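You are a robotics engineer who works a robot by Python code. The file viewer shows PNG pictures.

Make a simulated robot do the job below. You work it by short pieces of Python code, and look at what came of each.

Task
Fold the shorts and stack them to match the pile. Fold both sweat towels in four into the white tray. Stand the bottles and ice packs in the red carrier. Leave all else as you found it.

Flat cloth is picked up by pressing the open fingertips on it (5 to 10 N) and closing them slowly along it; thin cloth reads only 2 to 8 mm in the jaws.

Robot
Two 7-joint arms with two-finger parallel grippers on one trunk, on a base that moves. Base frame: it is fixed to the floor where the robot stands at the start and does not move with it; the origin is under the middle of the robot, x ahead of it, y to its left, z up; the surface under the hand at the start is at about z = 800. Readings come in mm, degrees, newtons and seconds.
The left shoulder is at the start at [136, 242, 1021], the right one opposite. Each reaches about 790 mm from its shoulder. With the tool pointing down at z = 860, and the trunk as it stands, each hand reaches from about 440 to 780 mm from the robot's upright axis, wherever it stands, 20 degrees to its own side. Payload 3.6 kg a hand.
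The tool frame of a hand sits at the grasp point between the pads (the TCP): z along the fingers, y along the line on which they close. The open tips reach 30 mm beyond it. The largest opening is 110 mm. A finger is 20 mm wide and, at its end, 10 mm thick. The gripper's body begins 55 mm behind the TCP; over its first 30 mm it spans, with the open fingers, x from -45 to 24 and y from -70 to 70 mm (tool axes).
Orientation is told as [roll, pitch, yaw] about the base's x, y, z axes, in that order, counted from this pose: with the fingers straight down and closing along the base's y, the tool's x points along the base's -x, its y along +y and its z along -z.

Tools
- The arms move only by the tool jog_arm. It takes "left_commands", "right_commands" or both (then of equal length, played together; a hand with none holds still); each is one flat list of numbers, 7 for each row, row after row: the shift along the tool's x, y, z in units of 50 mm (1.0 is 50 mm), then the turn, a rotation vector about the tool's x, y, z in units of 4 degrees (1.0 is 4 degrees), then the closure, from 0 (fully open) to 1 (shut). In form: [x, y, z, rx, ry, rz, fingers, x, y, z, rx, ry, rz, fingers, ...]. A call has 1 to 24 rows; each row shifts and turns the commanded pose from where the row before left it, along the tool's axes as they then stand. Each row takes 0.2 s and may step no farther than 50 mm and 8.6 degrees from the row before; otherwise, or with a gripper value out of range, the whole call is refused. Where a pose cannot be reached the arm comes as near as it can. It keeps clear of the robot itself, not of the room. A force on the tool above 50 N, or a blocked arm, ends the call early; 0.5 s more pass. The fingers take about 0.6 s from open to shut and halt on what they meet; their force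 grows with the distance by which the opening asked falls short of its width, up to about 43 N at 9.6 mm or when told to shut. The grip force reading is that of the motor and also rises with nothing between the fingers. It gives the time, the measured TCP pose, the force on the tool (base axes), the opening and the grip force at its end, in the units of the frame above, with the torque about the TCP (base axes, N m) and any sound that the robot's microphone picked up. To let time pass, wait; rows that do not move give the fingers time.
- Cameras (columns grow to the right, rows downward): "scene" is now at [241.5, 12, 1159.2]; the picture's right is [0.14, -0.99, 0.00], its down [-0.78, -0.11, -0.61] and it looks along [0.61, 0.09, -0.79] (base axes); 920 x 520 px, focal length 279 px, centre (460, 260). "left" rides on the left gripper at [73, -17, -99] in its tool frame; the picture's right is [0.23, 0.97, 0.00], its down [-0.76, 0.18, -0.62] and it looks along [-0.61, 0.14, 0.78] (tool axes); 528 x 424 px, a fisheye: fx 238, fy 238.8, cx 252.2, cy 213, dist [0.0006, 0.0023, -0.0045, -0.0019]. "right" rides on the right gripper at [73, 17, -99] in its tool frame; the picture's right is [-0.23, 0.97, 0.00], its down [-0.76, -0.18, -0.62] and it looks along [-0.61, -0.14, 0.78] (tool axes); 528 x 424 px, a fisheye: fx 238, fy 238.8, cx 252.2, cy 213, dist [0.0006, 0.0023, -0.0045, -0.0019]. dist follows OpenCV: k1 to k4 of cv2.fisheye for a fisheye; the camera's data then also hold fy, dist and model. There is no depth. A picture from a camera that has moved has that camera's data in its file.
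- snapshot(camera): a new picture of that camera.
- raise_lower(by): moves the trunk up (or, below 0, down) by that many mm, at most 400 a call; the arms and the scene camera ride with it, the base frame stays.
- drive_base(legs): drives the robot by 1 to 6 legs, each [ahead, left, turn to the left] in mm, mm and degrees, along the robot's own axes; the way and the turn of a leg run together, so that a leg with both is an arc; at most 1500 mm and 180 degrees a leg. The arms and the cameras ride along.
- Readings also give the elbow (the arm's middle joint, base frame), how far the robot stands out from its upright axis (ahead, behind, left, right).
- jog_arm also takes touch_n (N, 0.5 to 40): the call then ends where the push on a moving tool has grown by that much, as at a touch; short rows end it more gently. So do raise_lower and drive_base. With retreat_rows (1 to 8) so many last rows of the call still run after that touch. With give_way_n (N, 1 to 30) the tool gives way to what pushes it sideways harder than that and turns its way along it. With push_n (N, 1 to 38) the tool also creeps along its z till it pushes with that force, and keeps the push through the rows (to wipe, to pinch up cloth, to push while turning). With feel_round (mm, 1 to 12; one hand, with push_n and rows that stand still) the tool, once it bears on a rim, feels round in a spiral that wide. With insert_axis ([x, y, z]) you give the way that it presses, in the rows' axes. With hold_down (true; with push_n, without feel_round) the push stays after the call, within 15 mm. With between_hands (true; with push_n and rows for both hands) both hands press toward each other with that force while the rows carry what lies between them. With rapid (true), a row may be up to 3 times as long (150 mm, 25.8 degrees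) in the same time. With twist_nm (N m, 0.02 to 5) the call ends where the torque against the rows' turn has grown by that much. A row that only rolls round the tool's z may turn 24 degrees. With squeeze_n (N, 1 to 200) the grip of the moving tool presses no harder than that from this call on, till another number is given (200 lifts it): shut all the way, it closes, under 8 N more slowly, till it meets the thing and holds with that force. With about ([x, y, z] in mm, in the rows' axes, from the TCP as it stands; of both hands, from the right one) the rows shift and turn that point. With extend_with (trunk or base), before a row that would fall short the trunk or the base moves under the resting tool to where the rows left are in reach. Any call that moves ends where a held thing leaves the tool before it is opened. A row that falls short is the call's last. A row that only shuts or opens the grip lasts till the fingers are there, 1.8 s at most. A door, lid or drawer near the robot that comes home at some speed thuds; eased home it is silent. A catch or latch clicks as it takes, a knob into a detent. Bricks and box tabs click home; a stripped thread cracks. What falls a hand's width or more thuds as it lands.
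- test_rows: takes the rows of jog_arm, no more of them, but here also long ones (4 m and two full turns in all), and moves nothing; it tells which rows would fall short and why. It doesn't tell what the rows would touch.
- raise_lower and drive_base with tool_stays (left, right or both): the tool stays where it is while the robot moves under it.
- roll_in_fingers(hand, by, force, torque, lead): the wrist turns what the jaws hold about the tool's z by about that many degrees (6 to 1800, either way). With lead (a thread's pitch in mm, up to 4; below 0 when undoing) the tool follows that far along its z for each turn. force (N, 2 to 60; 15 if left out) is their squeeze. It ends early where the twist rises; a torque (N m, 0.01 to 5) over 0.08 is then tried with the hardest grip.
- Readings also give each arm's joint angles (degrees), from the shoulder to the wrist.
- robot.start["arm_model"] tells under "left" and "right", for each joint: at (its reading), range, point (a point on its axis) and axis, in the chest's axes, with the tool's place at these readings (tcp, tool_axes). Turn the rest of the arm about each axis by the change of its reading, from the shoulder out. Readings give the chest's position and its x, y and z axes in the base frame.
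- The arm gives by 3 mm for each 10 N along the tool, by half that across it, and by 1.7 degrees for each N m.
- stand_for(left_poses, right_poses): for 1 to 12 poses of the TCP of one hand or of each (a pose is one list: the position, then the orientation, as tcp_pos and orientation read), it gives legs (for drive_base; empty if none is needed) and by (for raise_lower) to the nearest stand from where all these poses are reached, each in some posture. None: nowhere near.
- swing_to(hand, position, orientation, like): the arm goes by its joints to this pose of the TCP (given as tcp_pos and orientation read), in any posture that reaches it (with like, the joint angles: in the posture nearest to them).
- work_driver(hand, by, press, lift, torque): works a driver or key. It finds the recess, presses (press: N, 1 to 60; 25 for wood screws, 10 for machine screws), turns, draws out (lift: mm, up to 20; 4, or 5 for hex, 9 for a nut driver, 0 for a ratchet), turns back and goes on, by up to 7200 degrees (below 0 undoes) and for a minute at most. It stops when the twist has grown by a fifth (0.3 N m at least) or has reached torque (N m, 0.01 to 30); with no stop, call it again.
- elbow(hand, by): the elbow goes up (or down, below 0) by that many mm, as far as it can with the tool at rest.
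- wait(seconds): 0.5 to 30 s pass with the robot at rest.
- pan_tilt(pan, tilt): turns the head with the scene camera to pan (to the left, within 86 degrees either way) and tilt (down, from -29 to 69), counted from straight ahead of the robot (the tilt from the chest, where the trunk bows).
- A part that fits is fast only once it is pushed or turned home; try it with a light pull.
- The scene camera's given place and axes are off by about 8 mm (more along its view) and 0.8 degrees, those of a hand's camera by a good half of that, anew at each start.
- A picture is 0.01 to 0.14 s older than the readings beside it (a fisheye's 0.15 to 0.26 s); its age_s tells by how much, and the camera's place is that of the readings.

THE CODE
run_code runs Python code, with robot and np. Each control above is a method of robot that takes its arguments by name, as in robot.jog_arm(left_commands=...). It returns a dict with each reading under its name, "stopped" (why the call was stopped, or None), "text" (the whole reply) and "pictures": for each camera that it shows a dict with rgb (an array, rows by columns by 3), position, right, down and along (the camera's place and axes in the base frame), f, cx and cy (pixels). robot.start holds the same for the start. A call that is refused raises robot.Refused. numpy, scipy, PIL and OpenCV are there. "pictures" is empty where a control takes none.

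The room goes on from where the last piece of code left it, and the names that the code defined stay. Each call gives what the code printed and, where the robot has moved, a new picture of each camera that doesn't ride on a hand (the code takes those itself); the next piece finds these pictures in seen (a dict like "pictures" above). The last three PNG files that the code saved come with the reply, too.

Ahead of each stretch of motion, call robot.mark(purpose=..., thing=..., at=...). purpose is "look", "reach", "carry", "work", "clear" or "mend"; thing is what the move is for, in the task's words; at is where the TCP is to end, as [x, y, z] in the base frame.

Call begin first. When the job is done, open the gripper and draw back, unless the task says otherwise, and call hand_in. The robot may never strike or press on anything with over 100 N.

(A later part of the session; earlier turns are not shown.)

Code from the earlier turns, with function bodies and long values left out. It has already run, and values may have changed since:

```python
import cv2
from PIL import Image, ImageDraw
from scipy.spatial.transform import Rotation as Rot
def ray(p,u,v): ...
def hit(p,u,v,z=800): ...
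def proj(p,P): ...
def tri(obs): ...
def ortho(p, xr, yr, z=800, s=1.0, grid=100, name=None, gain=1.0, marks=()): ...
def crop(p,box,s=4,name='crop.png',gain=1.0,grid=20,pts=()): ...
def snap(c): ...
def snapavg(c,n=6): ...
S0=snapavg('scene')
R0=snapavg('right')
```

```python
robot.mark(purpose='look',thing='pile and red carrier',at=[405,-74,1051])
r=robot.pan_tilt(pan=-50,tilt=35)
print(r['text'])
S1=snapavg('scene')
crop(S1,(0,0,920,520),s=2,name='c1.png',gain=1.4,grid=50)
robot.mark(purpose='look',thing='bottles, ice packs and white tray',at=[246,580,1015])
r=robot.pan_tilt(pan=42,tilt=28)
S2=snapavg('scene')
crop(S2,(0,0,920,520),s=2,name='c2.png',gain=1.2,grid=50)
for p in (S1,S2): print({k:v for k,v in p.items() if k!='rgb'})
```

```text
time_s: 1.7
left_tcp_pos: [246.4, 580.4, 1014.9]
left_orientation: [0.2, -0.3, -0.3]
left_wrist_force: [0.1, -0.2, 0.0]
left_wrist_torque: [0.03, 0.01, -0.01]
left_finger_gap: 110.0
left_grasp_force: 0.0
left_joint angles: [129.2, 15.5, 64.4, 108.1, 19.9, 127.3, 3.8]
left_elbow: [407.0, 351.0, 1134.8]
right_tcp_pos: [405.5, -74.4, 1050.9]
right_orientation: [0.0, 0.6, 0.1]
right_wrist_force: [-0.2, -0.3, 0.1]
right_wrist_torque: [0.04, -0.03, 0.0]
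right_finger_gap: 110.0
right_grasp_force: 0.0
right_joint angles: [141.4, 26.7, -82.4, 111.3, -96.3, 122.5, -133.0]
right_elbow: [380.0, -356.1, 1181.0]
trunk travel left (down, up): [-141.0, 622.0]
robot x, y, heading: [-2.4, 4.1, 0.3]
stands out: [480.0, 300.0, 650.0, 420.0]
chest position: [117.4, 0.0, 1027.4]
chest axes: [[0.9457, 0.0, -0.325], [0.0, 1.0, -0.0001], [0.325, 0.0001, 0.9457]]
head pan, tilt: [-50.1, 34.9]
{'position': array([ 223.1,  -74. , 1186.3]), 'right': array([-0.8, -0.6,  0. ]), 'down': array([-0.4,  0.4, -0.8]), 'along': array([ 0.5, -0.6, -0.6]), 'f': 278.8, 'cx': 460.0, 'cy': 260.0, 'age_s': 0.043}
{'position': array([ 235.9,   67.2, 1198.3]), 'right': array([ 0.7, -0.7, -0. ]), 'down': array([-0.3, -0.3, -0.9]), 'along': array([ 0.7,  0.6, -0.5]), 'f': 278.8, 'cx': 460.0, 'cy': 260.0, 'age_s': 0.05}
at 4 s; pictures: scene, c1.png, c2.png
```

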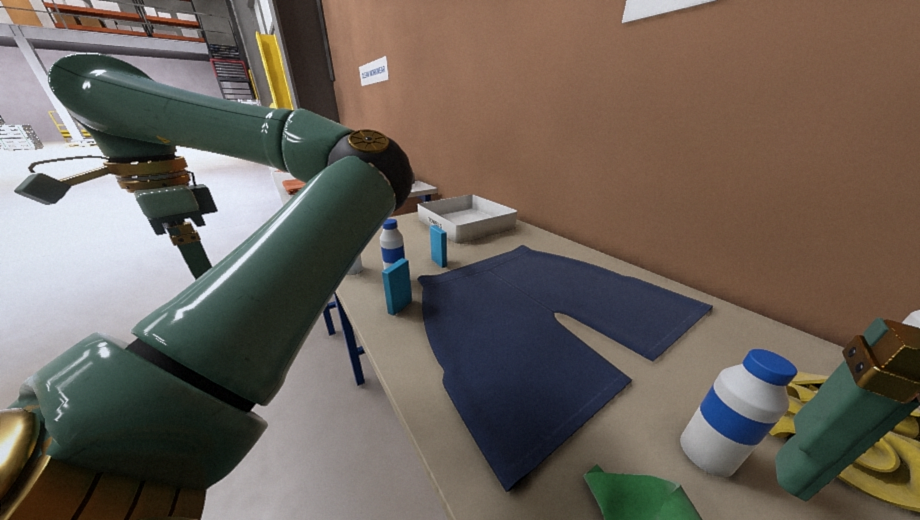

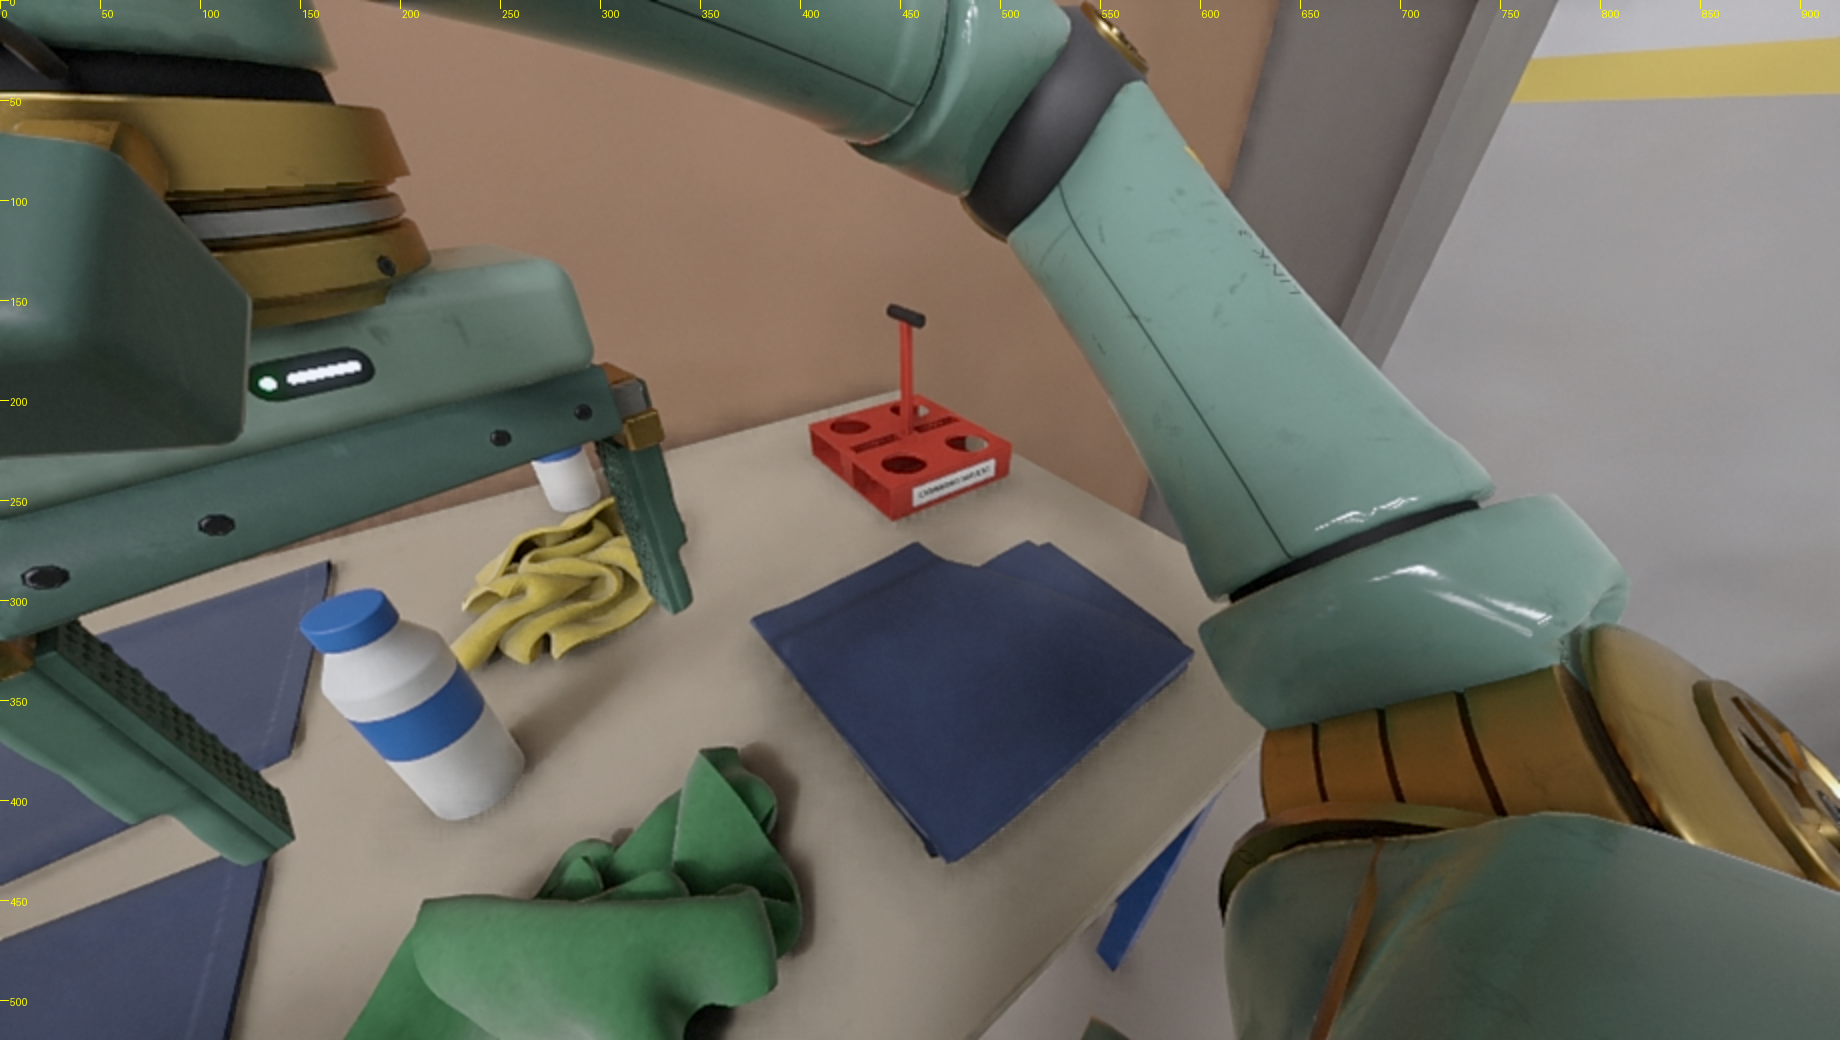

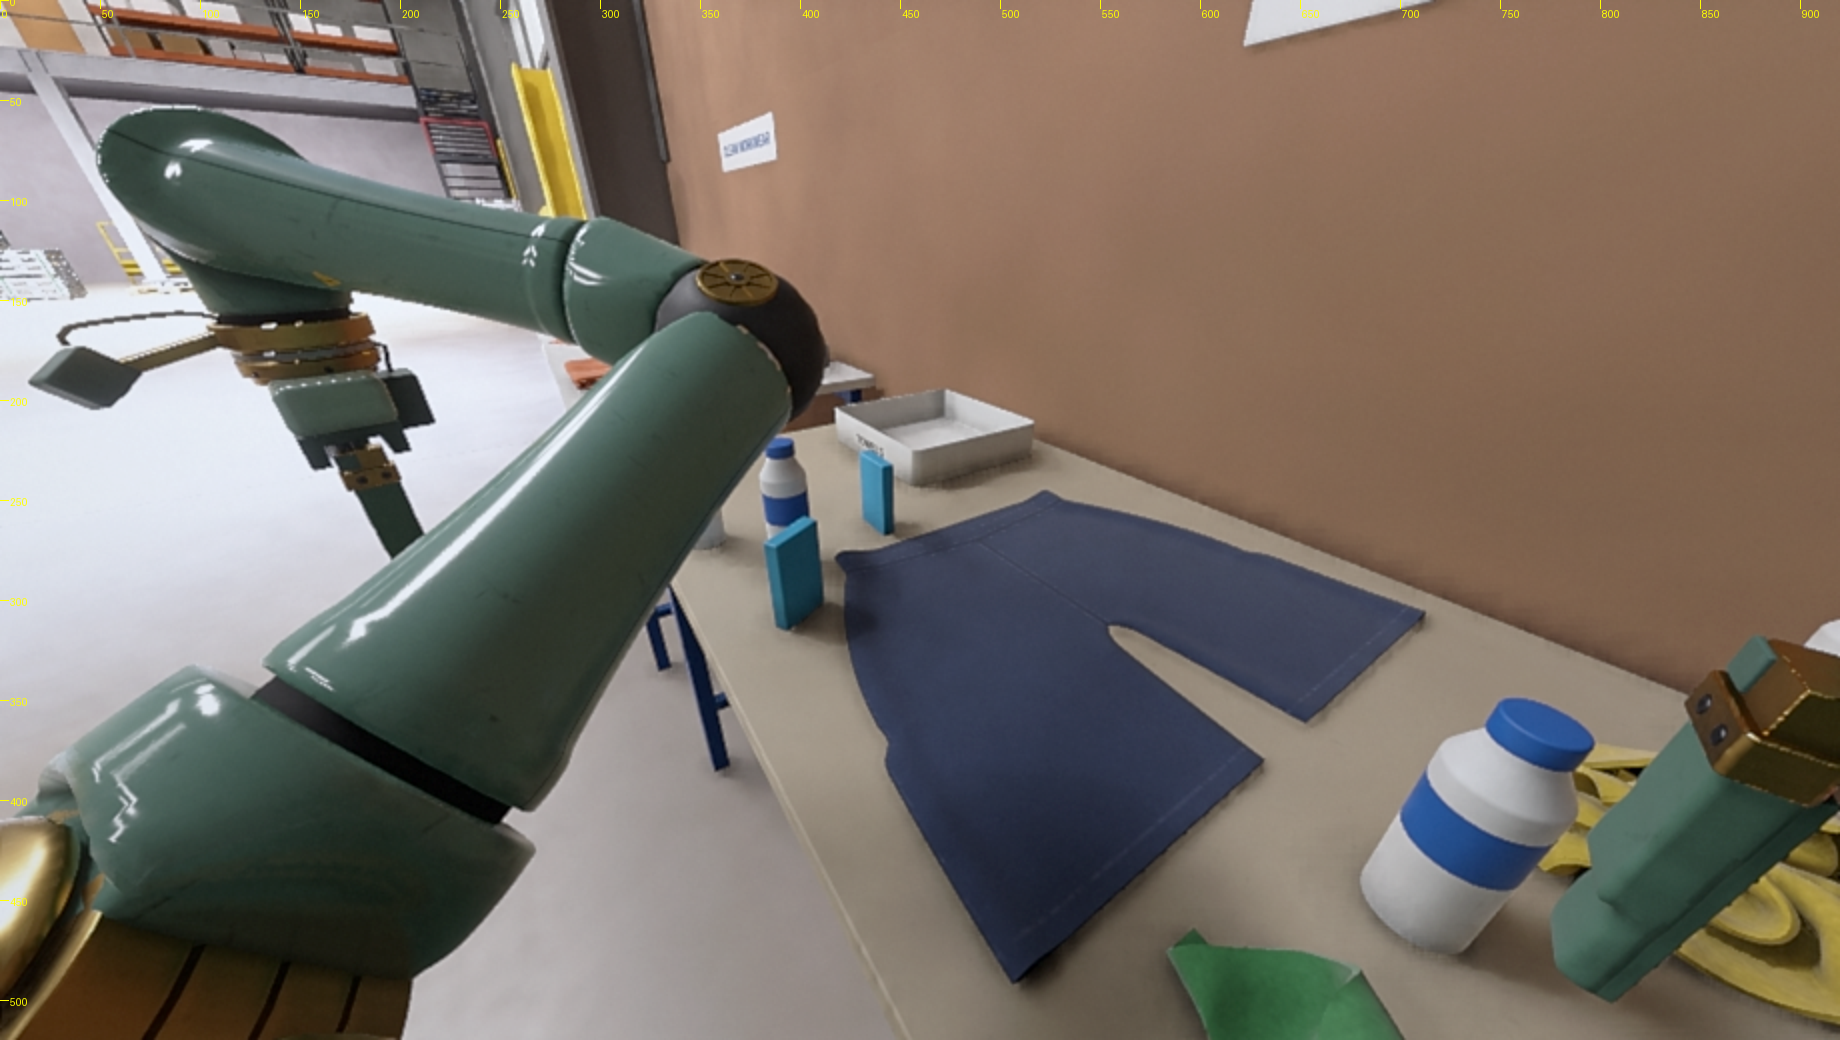

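```python
np.set_printoptions(precision=1,suppress=True,linewidth=150)
e=[hit(S0,*q) for q in [(1,199),(160,283),(350,363),(537,450),(690,518)]]
print(np.array(e))
e2=[hit(S2,*q) for q in [(339,292),(400,413),(456,519)]];print(np.array(e2))
e3=[hit(S1,*q) for q in [(490,519),(628,368)]];print(np.array(e3))
print('far',[hit(S0,*q) for q in [(325,76),(520,112),(725,148)]],[hit(S2,*q) for q in [(520,220),(840,346)]],[hit(S1,*q) for q in [(335,224),(445,196)]])
crop(S2,(330,180,560,340),s=6,name='c1.png',gain=1.2)
crop(S0,(0,30,340,260),s=5,name='c2.png',gain=1.2)
crop(S1,(390,140,530,270),s=8,name='c3.png',gain=1.2,grid=10)
```

```text
[[ 535.9  964.9  800. ]
 [ 406.   500.4  800. ]
 [ 333.2  166.3  800. ]
 [ 275.   -66.1  800. ]
 [ 241.8 -208.6  800. ]]
[[464.7 679.  800. ]
 [370.3 308.4 800. ]
 [335.6 162.7 800. ]]
[[ 252.5 -158.   800. ]
 [ 188.8 -441.   800. ]]
far [array([1218.3,  609.5,  800. ]), array([1052.8,  -36.9,  800. ]), array([ 938.8, -519.1,  800. ])] [array([1224.9,  617.6,  800. ]), array([1018.8, -213.3,  800. ])] [array([ 981.5, -403.2,  800. ]), array([ 877.5, -772.4,  800. ])]
at 4 s; pictures: c1.png, c2.png, c3.png
```

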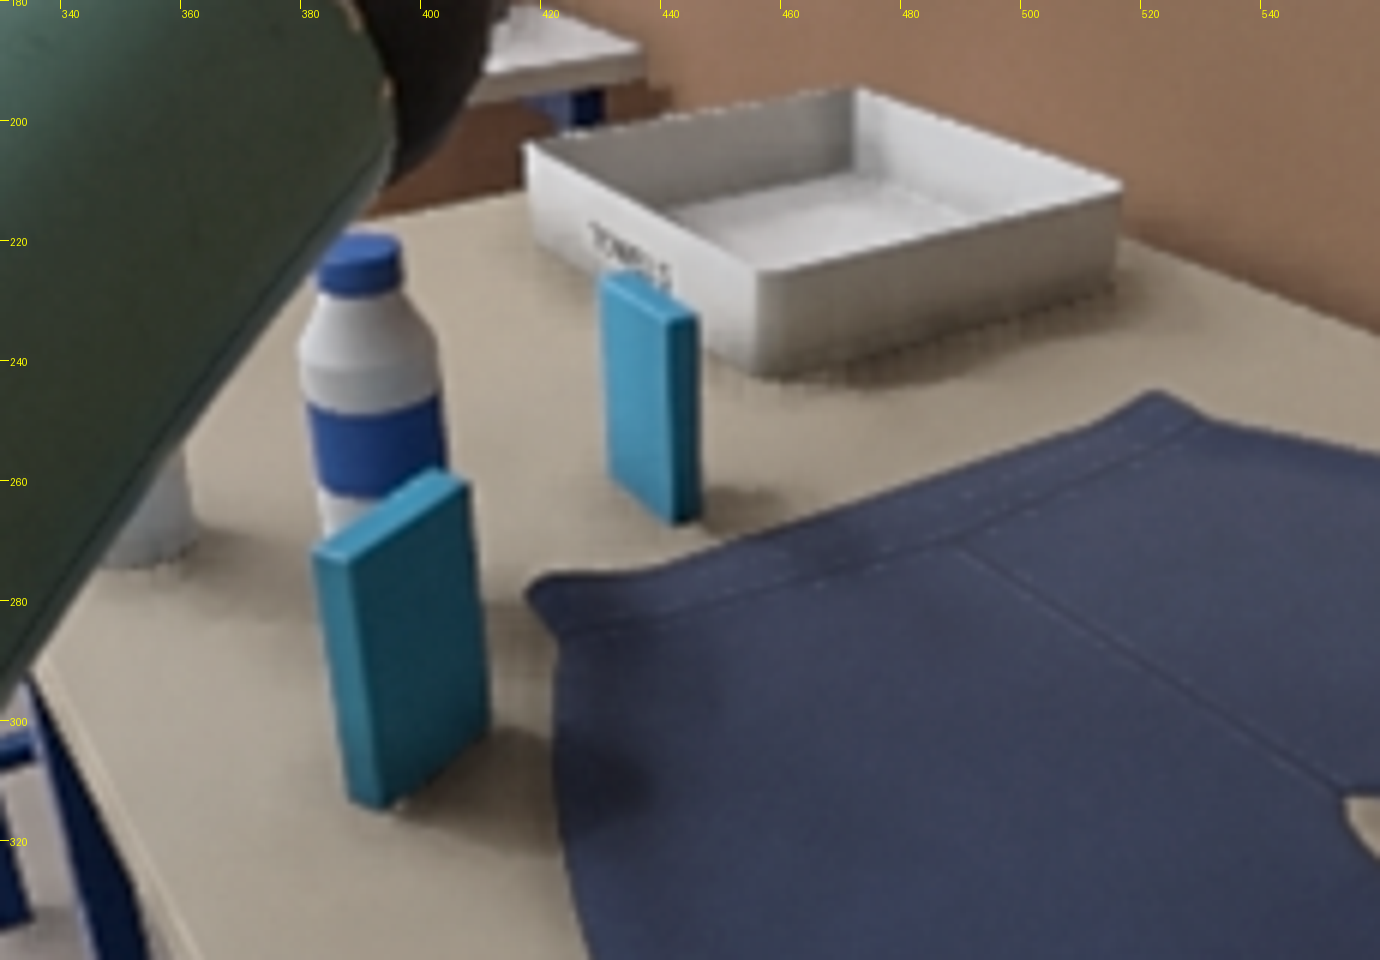

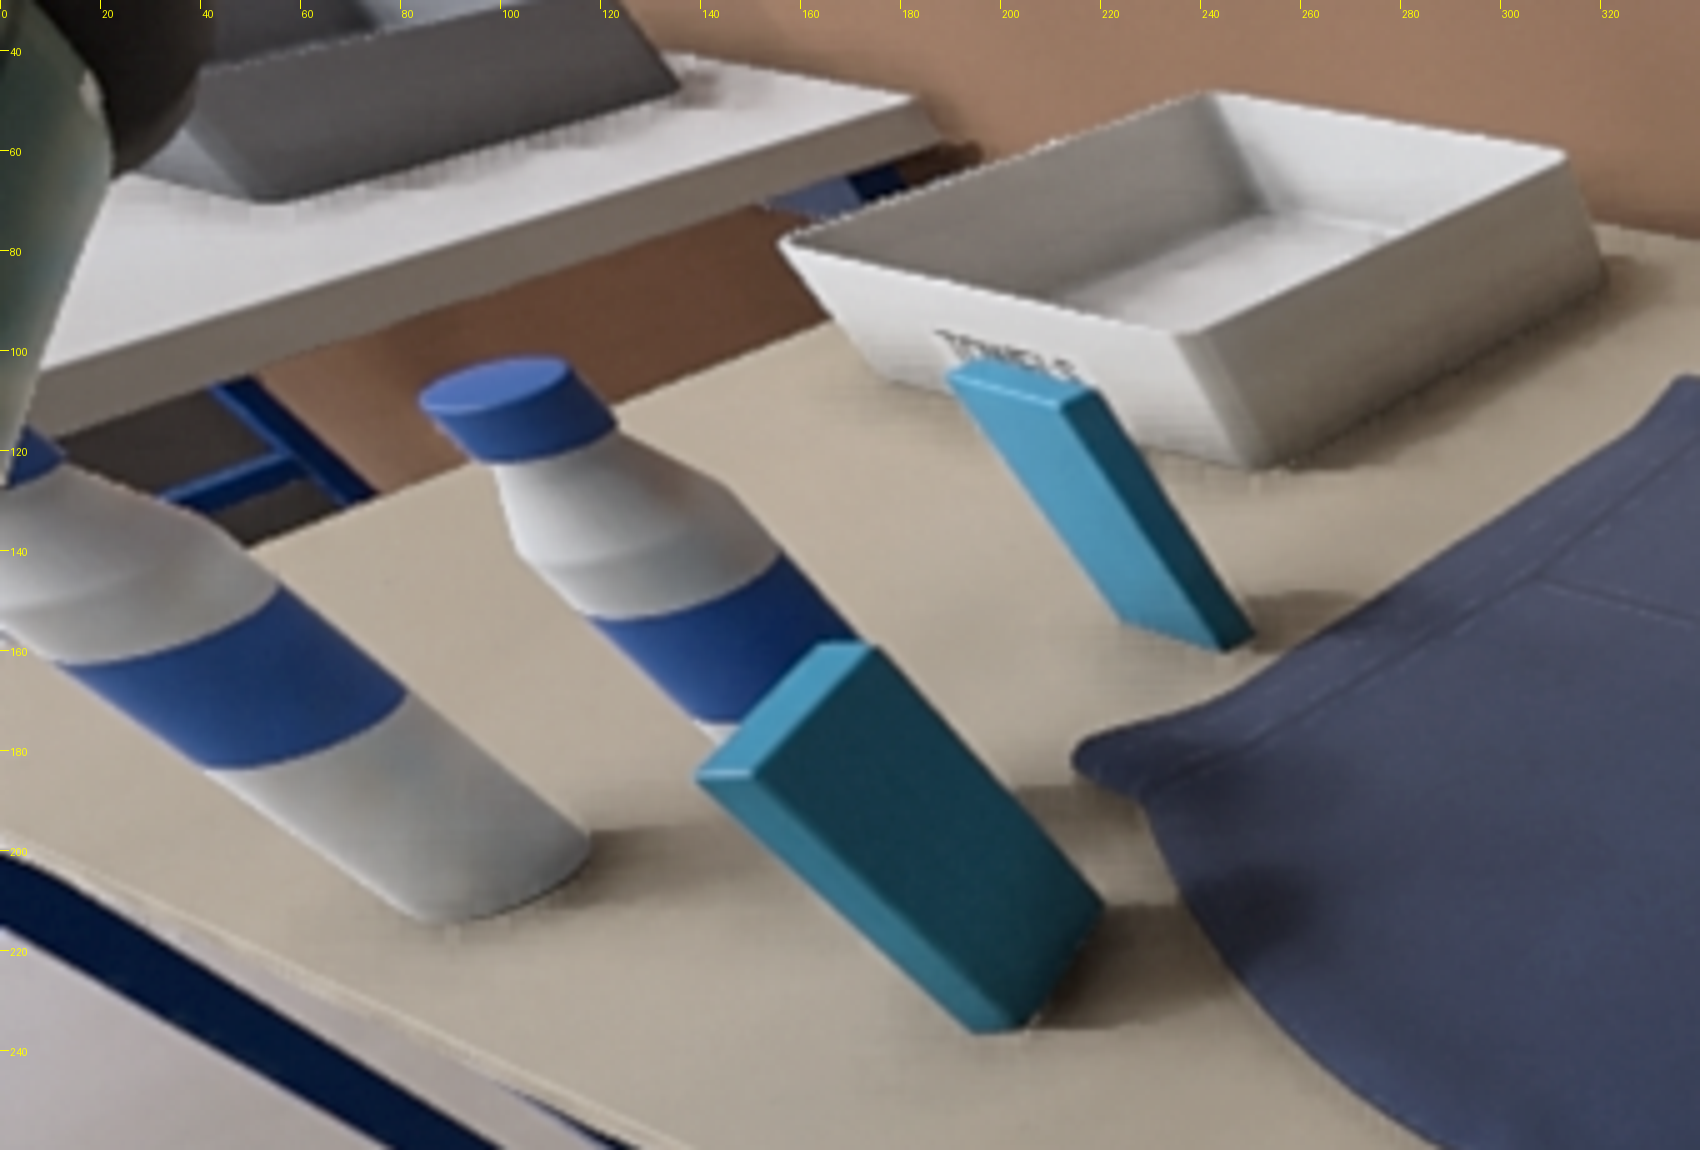

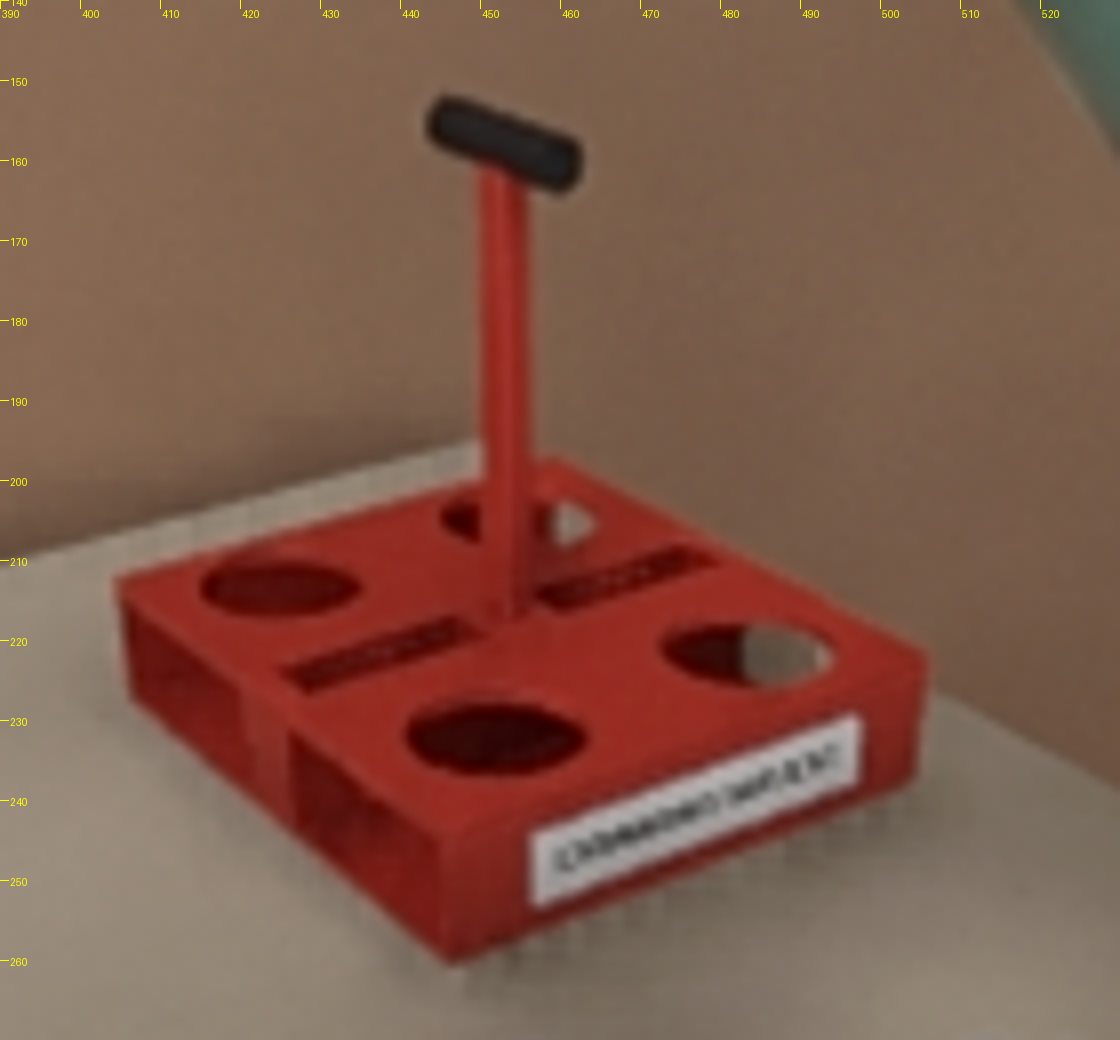

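```python
TH=np.radians(-14.0)
RT=np.array([[np.cos(TH),-np.sin(TH),0],[np.sin(TH),np.cos(TH),0],[0,0,1]])  # table->base
def B(p): return np.asarray(p,float)@RT.T
def T(p): return np.asarray(p,float)@RT
def hT(p,u,v,z=800): return T(hit(p,u,v,z))
def orthoT(p,xr,yr,**k):
    q=dict(p)
    for n in ('position','right','down','along'): q[n]=T(p[n])
    return ortho(q,xr,yr,**k)
def height(p,foot,top):
    F=hit(p,*foot); d=ray(p,*top); o=np.array(p['position'])
    t=((F-o)[:2]@d[:2])/(d[:2]@d[:2]); return T(F),(o+t*d)[2]-800
print('iceA',height(S2,(330+380/6,180+808/6),(330+350/6,180+558/6)),hT(S2,330+490/6,180+735/6),hT(S2,330+350/6,180+803/6))
print('iceB',height(S2,(330+675/6,180+524/6),(330+668/6,180+322/6)),hT(S2,330+608/6,180+478/6),hT(S2,330+700/6,180+517/6))
print('tray',height(S2,(330+765/6,180+378/6),(330+765/6,180+275/6)),hT(S2,330+1118/6,180+283/6),hT(S2,330+535/6,180+243/6))
print('carrier',height(S1,(390+452/8,140+965/8),(390+450/8,140+838/8)),hT(S1,390+918/8,140+778/8),hT(S1,390+130/8,140+697/8))
print('b1 cap',[T(x) if i==0 else x for i,x in enumerate(tri([(S1,174,304),(S2,770,360)]))])
print('b4 cap',[T(x) if i==0 else x for i,x in enumerate(tri([(S0,99,107),(S2,389.7,221.5)]))])
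orthoT(S0,(200,1150),(-450,1300),s=1,name='o1.png',gain=1.3,z=803)
orthoT(S2,(200,1150),(-100,1300),s=1,name='o2.png',gain=1.3,z=803)
orthoT(S1,(200,1150),(-700,300),s=1,name='o3.png',gain=1.3,z=808)
```

```text
iceA (array([365.1, 611.3, 800. ]), np.float64(107.27629596347458)) [418.3 629.3 800. ] [357.  620.3 800. ]
iceB (array([565.6, 733.3, 800. ]), np.float64(105.27066355967656)) [561.9 793.1 800. ] [579.3 732.4 800. ]
tray (array([695.8, 850. , 800. ]), np.float64(62.73246211826972)) [968.5 844.7 800. ] [ 688.8 1126.2  800. ]
carrier (array([ 698.1, -315.8,  800. ]), np.float64(44.9602158794728)) [ 696.9 -507.   800. ] [ 908.1 -315.6  800. ]
b1 cap [array([622.2, 112.1, 956.2]), [array([0.6, 1.2]), array([ 0.8, -1.1])]]
b4 cap [array([429.1, 737.9, 968. ]), [array([-0.5,  1. ]), array([ 0.6, -0.4])]]
at 4 s; pictures: o1.png, o2.png, o3.png
```

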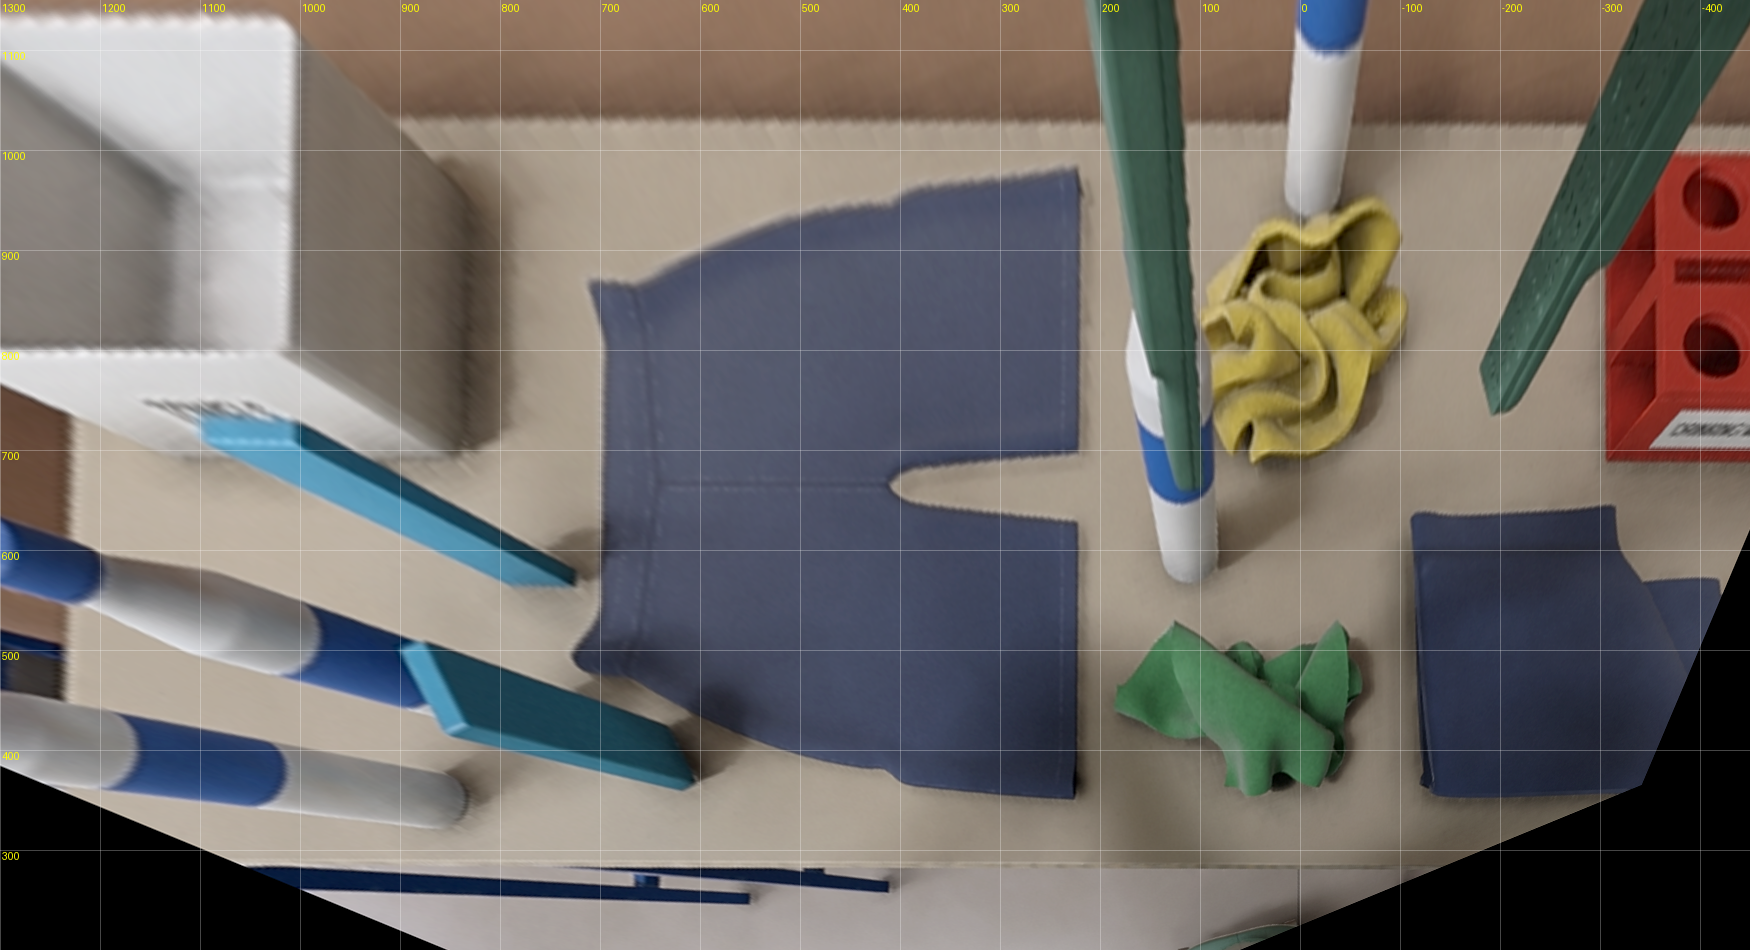

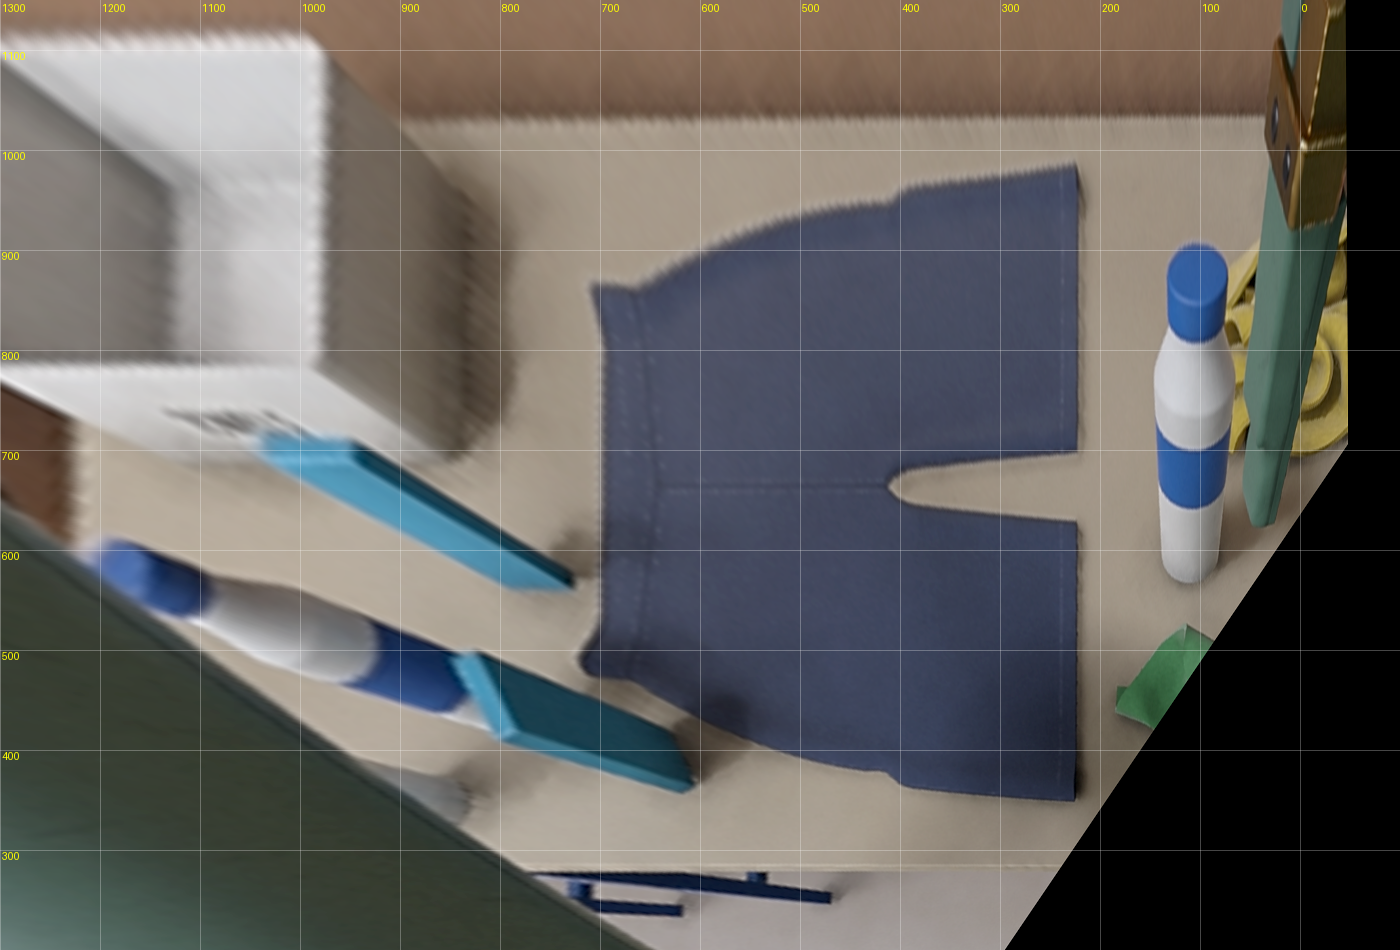

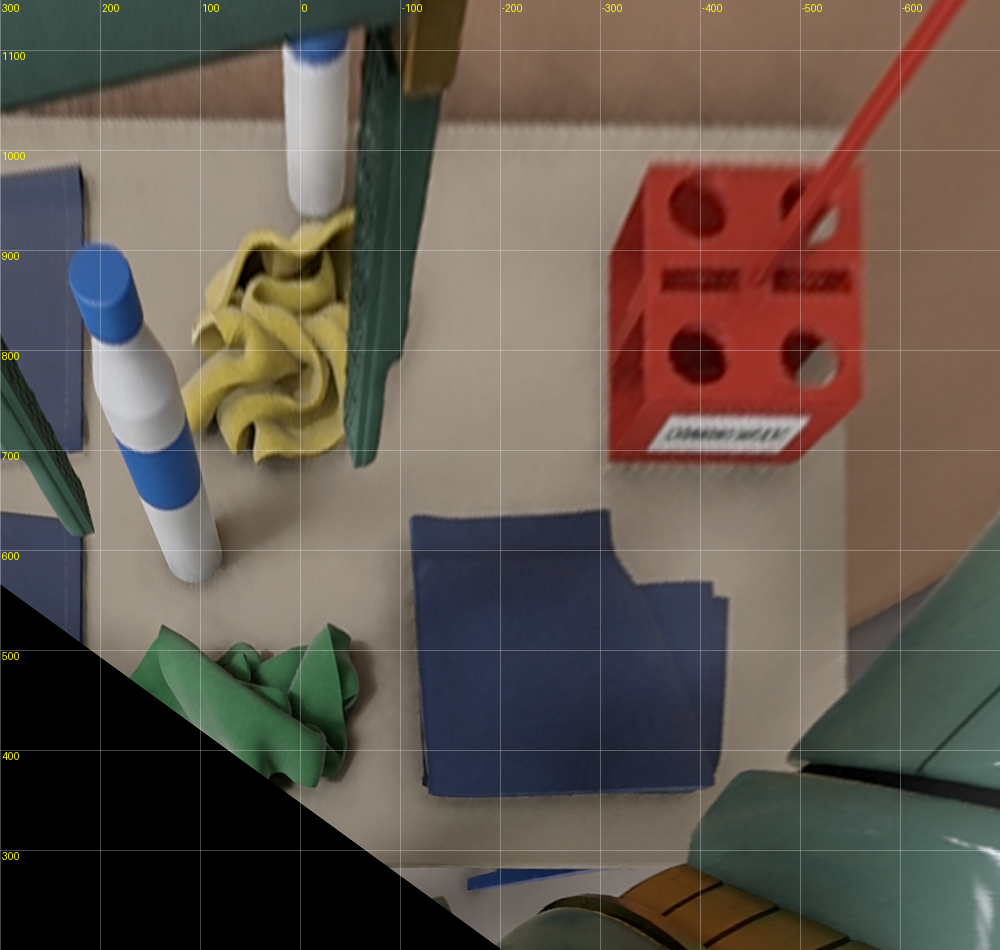

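```python
R0m=np.diag([-1.,1,-1])
def Rof(o): return Rot.from_euler('xyz',o,degrees=True).as_matrix()@R0m
def Oof(R): return Rot.from_matrix(R@R0m.T).as_euler('xyz',degrees=True)
def RTt(tilt=0,yaw=0,roll=0):
    # table-frame orientation: tilt>0 leans the fingers forward (away from wrist), yaw about z; returns base-frame matrix
    return RT@Rot.from_euler('xyz',[roll,-tilt,yaw],degrees=True).as_matrix()@R0m
def pose(pT,R): return list(map(float,B(pT)))+list(map(float,Oof(R)))
def tipT(tip,R): # TCP (table frame) for a finger-tip point (table frame)
    return np.asarray(tip,float)-30*T(R[:,2])
for tilt in (0,15,25,35,45,55):
    R=RTt(tilt)
    try:
        r=robot.stand_for(left_poses=[pose(tipT([845,670,803],R),R)],right_poses=[pose(tipT([955,255,803],R),R)])
        print(tilt,r['text'])
    except robot.Refused as e: print(tilt,'ref',e)
```

```text
0 legs: None
by: None
15 legs: None
by: None
25 legs: None
by: None
35 legs: [[225.0, 225.0, 0.0]]
by: 100.0
45 legs: [[225.0, 225.0, 0.0]]
by: 100.0
55 legs: [[225.0, 225.0, 0.0]]
by: 100.0
at 4 s; pictures: scene
```

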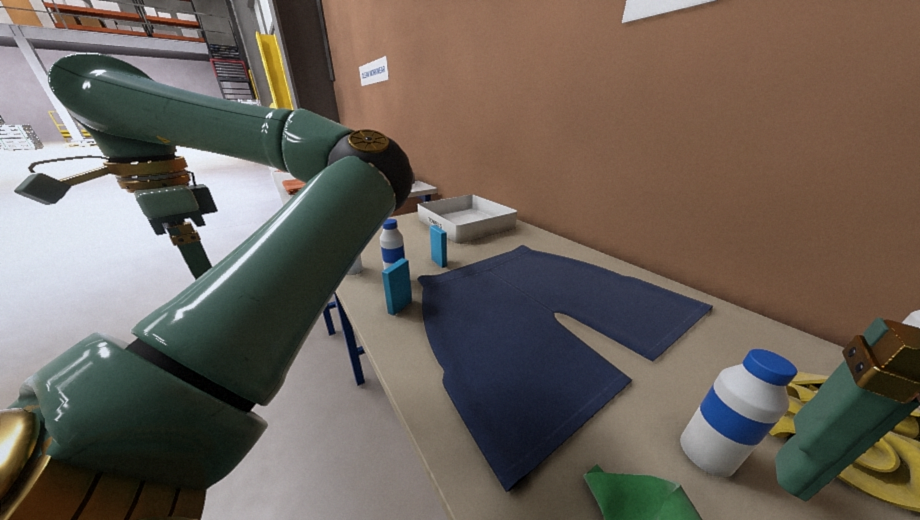

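```python
def sf(l=None,r=None):
    k={}
    if l:k['left_poses']=l
    if r:k['right_poses']=r
    x=robot.stand_for(**k)
    return x
for tilt in (0,20,40):
  for u in (800,850,900,930,960,1000):
    R=RTt(tilt)
    x=sf(r=[pose(tipT([u,0,803],R),R)])
    lg=x['legs']
    print(tilt,u,lg,x['by'], T([lg[0][0]-2.4,lg[0][1]+4,0]) if lg else None)
```

```text
0 800 [[75.0, 75.0, 0.0], [0.0, 0.0, 30.0]] 0.0 [51.3 94.2  0. ]
0 850 [[225.0, 150.0, 0.0], [0.0, 0.0, 15.0]] 100.0 [178.7 203.3   0. ]
0 900 [[225.0, 150.0, 0.0], [0.0, 0.0, 30.0]] 100.0 [178.7 203.3   0. ]
0 930 [[225.0, 150.0, 0.0], [0.0, 0.0, 30.0]] 100.0 [178.7 203.3   0. ]
0 960 [[225.0, 150.0, 0.0], [0.0, 0.0, 30.0]] 100.0 [178.7 203.3   0. ]
0 1000 None None None
20 800 [[150.0, 0.0, 0.0]] 100.0 [142.2  39.6   0. ]
20 850 [[75.0, 75.0, 0.0], [0.0, 0.0, 15.0]] 0.0 [51.3 94.2  0. ]
20 900 [[225.0, 150.0, 0.0], [0.0, 0.0, 15.0]] 100.0 [178.7 203.3   0. ]
20 930 [[225.0, 150.0, 0.0], [0.0, 0.0, 15.0]] 100.0 [178.7 203.3   0. ]
20 960 [[225.0, 150.0, 0.0], [0.0, 0.0, 30.0]] 100.0 [178.7 203.3   0. ]
20 1000 [[225.0, 150.0, 0.0], [0.0, 0.0, 30.0]] 100.0 [178.7 203.3   0. ]
40 800 [] -100.0 None
40 850 [[75.0, 75.0, 0.0]] 0.0 [51.3 94.2  0. ]
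40 900 [[75.0, 75.0, 0.0], [0.0, 0.0, 15.0]] 0.0 [51.3 94.2  0. ]
40 930 [[75.0, 75.0, 0.0], [0.0, 0.0, 30.0]] 0.0 [51.3 94.2  0. ]
40 960 [[225.0, 150.0, 0.0], [0.0, 0.0, 15.0]] 100.0 [178.7 203.3   0. ]
40 1000 [[225.0, 150.0, 0.0], [0.0, 0.0, 30.0]] 100.0 [178.7 203.3   0. ]
at 4 s; pictures: scene
```

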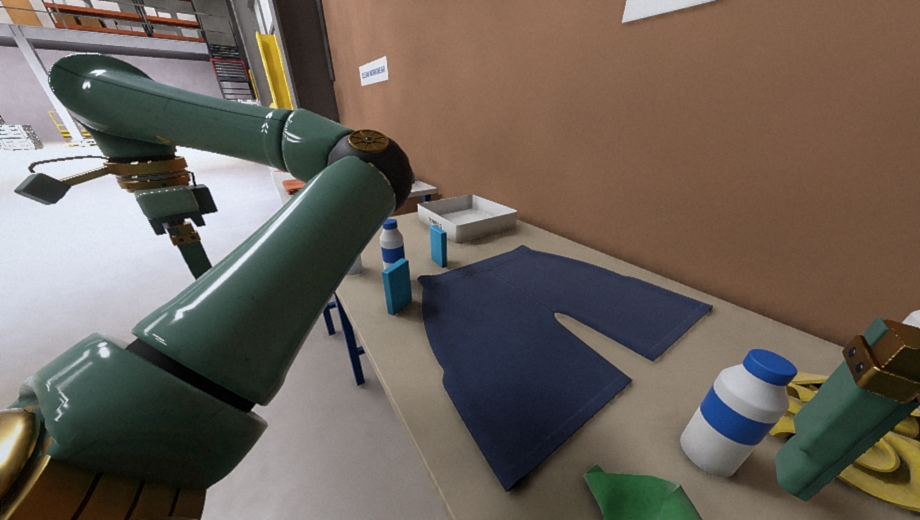

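```python
robot.mark(purpose='reach',thing='shorts',at=[405,-74,1161])
r=robot.raise_lower(by=110)
print(r['text'])
r=robot.pan_tilt(pan=0,tilt=69)
S3=snapavg('scene')
print({k:v for k,v in S3.items() if k!='rgb'})
crop(S3,(0,0,920,520),s=2,name='c1.png',gain=1.3,grid=50)
ST=r
```

```text
time_s: 5.7
left_tcp_pos: [247.6, 580.4, 1124.2]
left_orientation: [0.2, 0.0, -0.3]
left_wrist_force: [-0.2, 0.3, -0.4]
left_wrist_torque: [-0.03, -0.04, 0.0]
left_finger_gap: 110.0
left_grasp_force: 0.1
left_joint angles: [117.7, 12.4, 65.6, 104.5, 19.8, 132.9, 7.6]
left_elbow: [374.1, 335.2, 1228.9]
right_tcp_pos: [406.3, -74.3, 1160.2]
right_orientation: [0.2, 0.5, 0.1]
right_wrist_force: [0.3, 0.0, 0.2]
right_wrist_torque: [0.0, 0.04, 0.01]
right_finger_gap: 110.0
right_grasp_force: 0.0
right_joint angles: [136.7, 25.6, -90.9, 103.3, -95.2, 118.6, -140.8]
right_elbow: [329.9, -350.1, 1303.0]
trunk travel left (down, up): [-251.0, 512.0]
robot x, y, heading: [-2.3, 4.1, 0.3]
stands out: [460.0, 300.0, 650.0, 410.0]
chest position: [72.2, 0.1, 1136.6]
chest axes: [[0.9803, -0.0001, -0.1974], [0.0, 1.0, -0.0001], [0.1974, 0.0001, 0.9803]]
head pan, tilt: [41.9, 28.0]
{'position': array([ 161.2,    0.1, 1253.1]), 'right': array([-0., -1.,  0.]), 'down': array([-0.9,  0. , -0.4]), 'along': array([ 0.4, -0. , -0.9]), 'f': 278.8, 'cx': 460.0, 'cy': 260.0, 'age_s': 0.018}
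at 7 s; pictures: scene, c1.png
```

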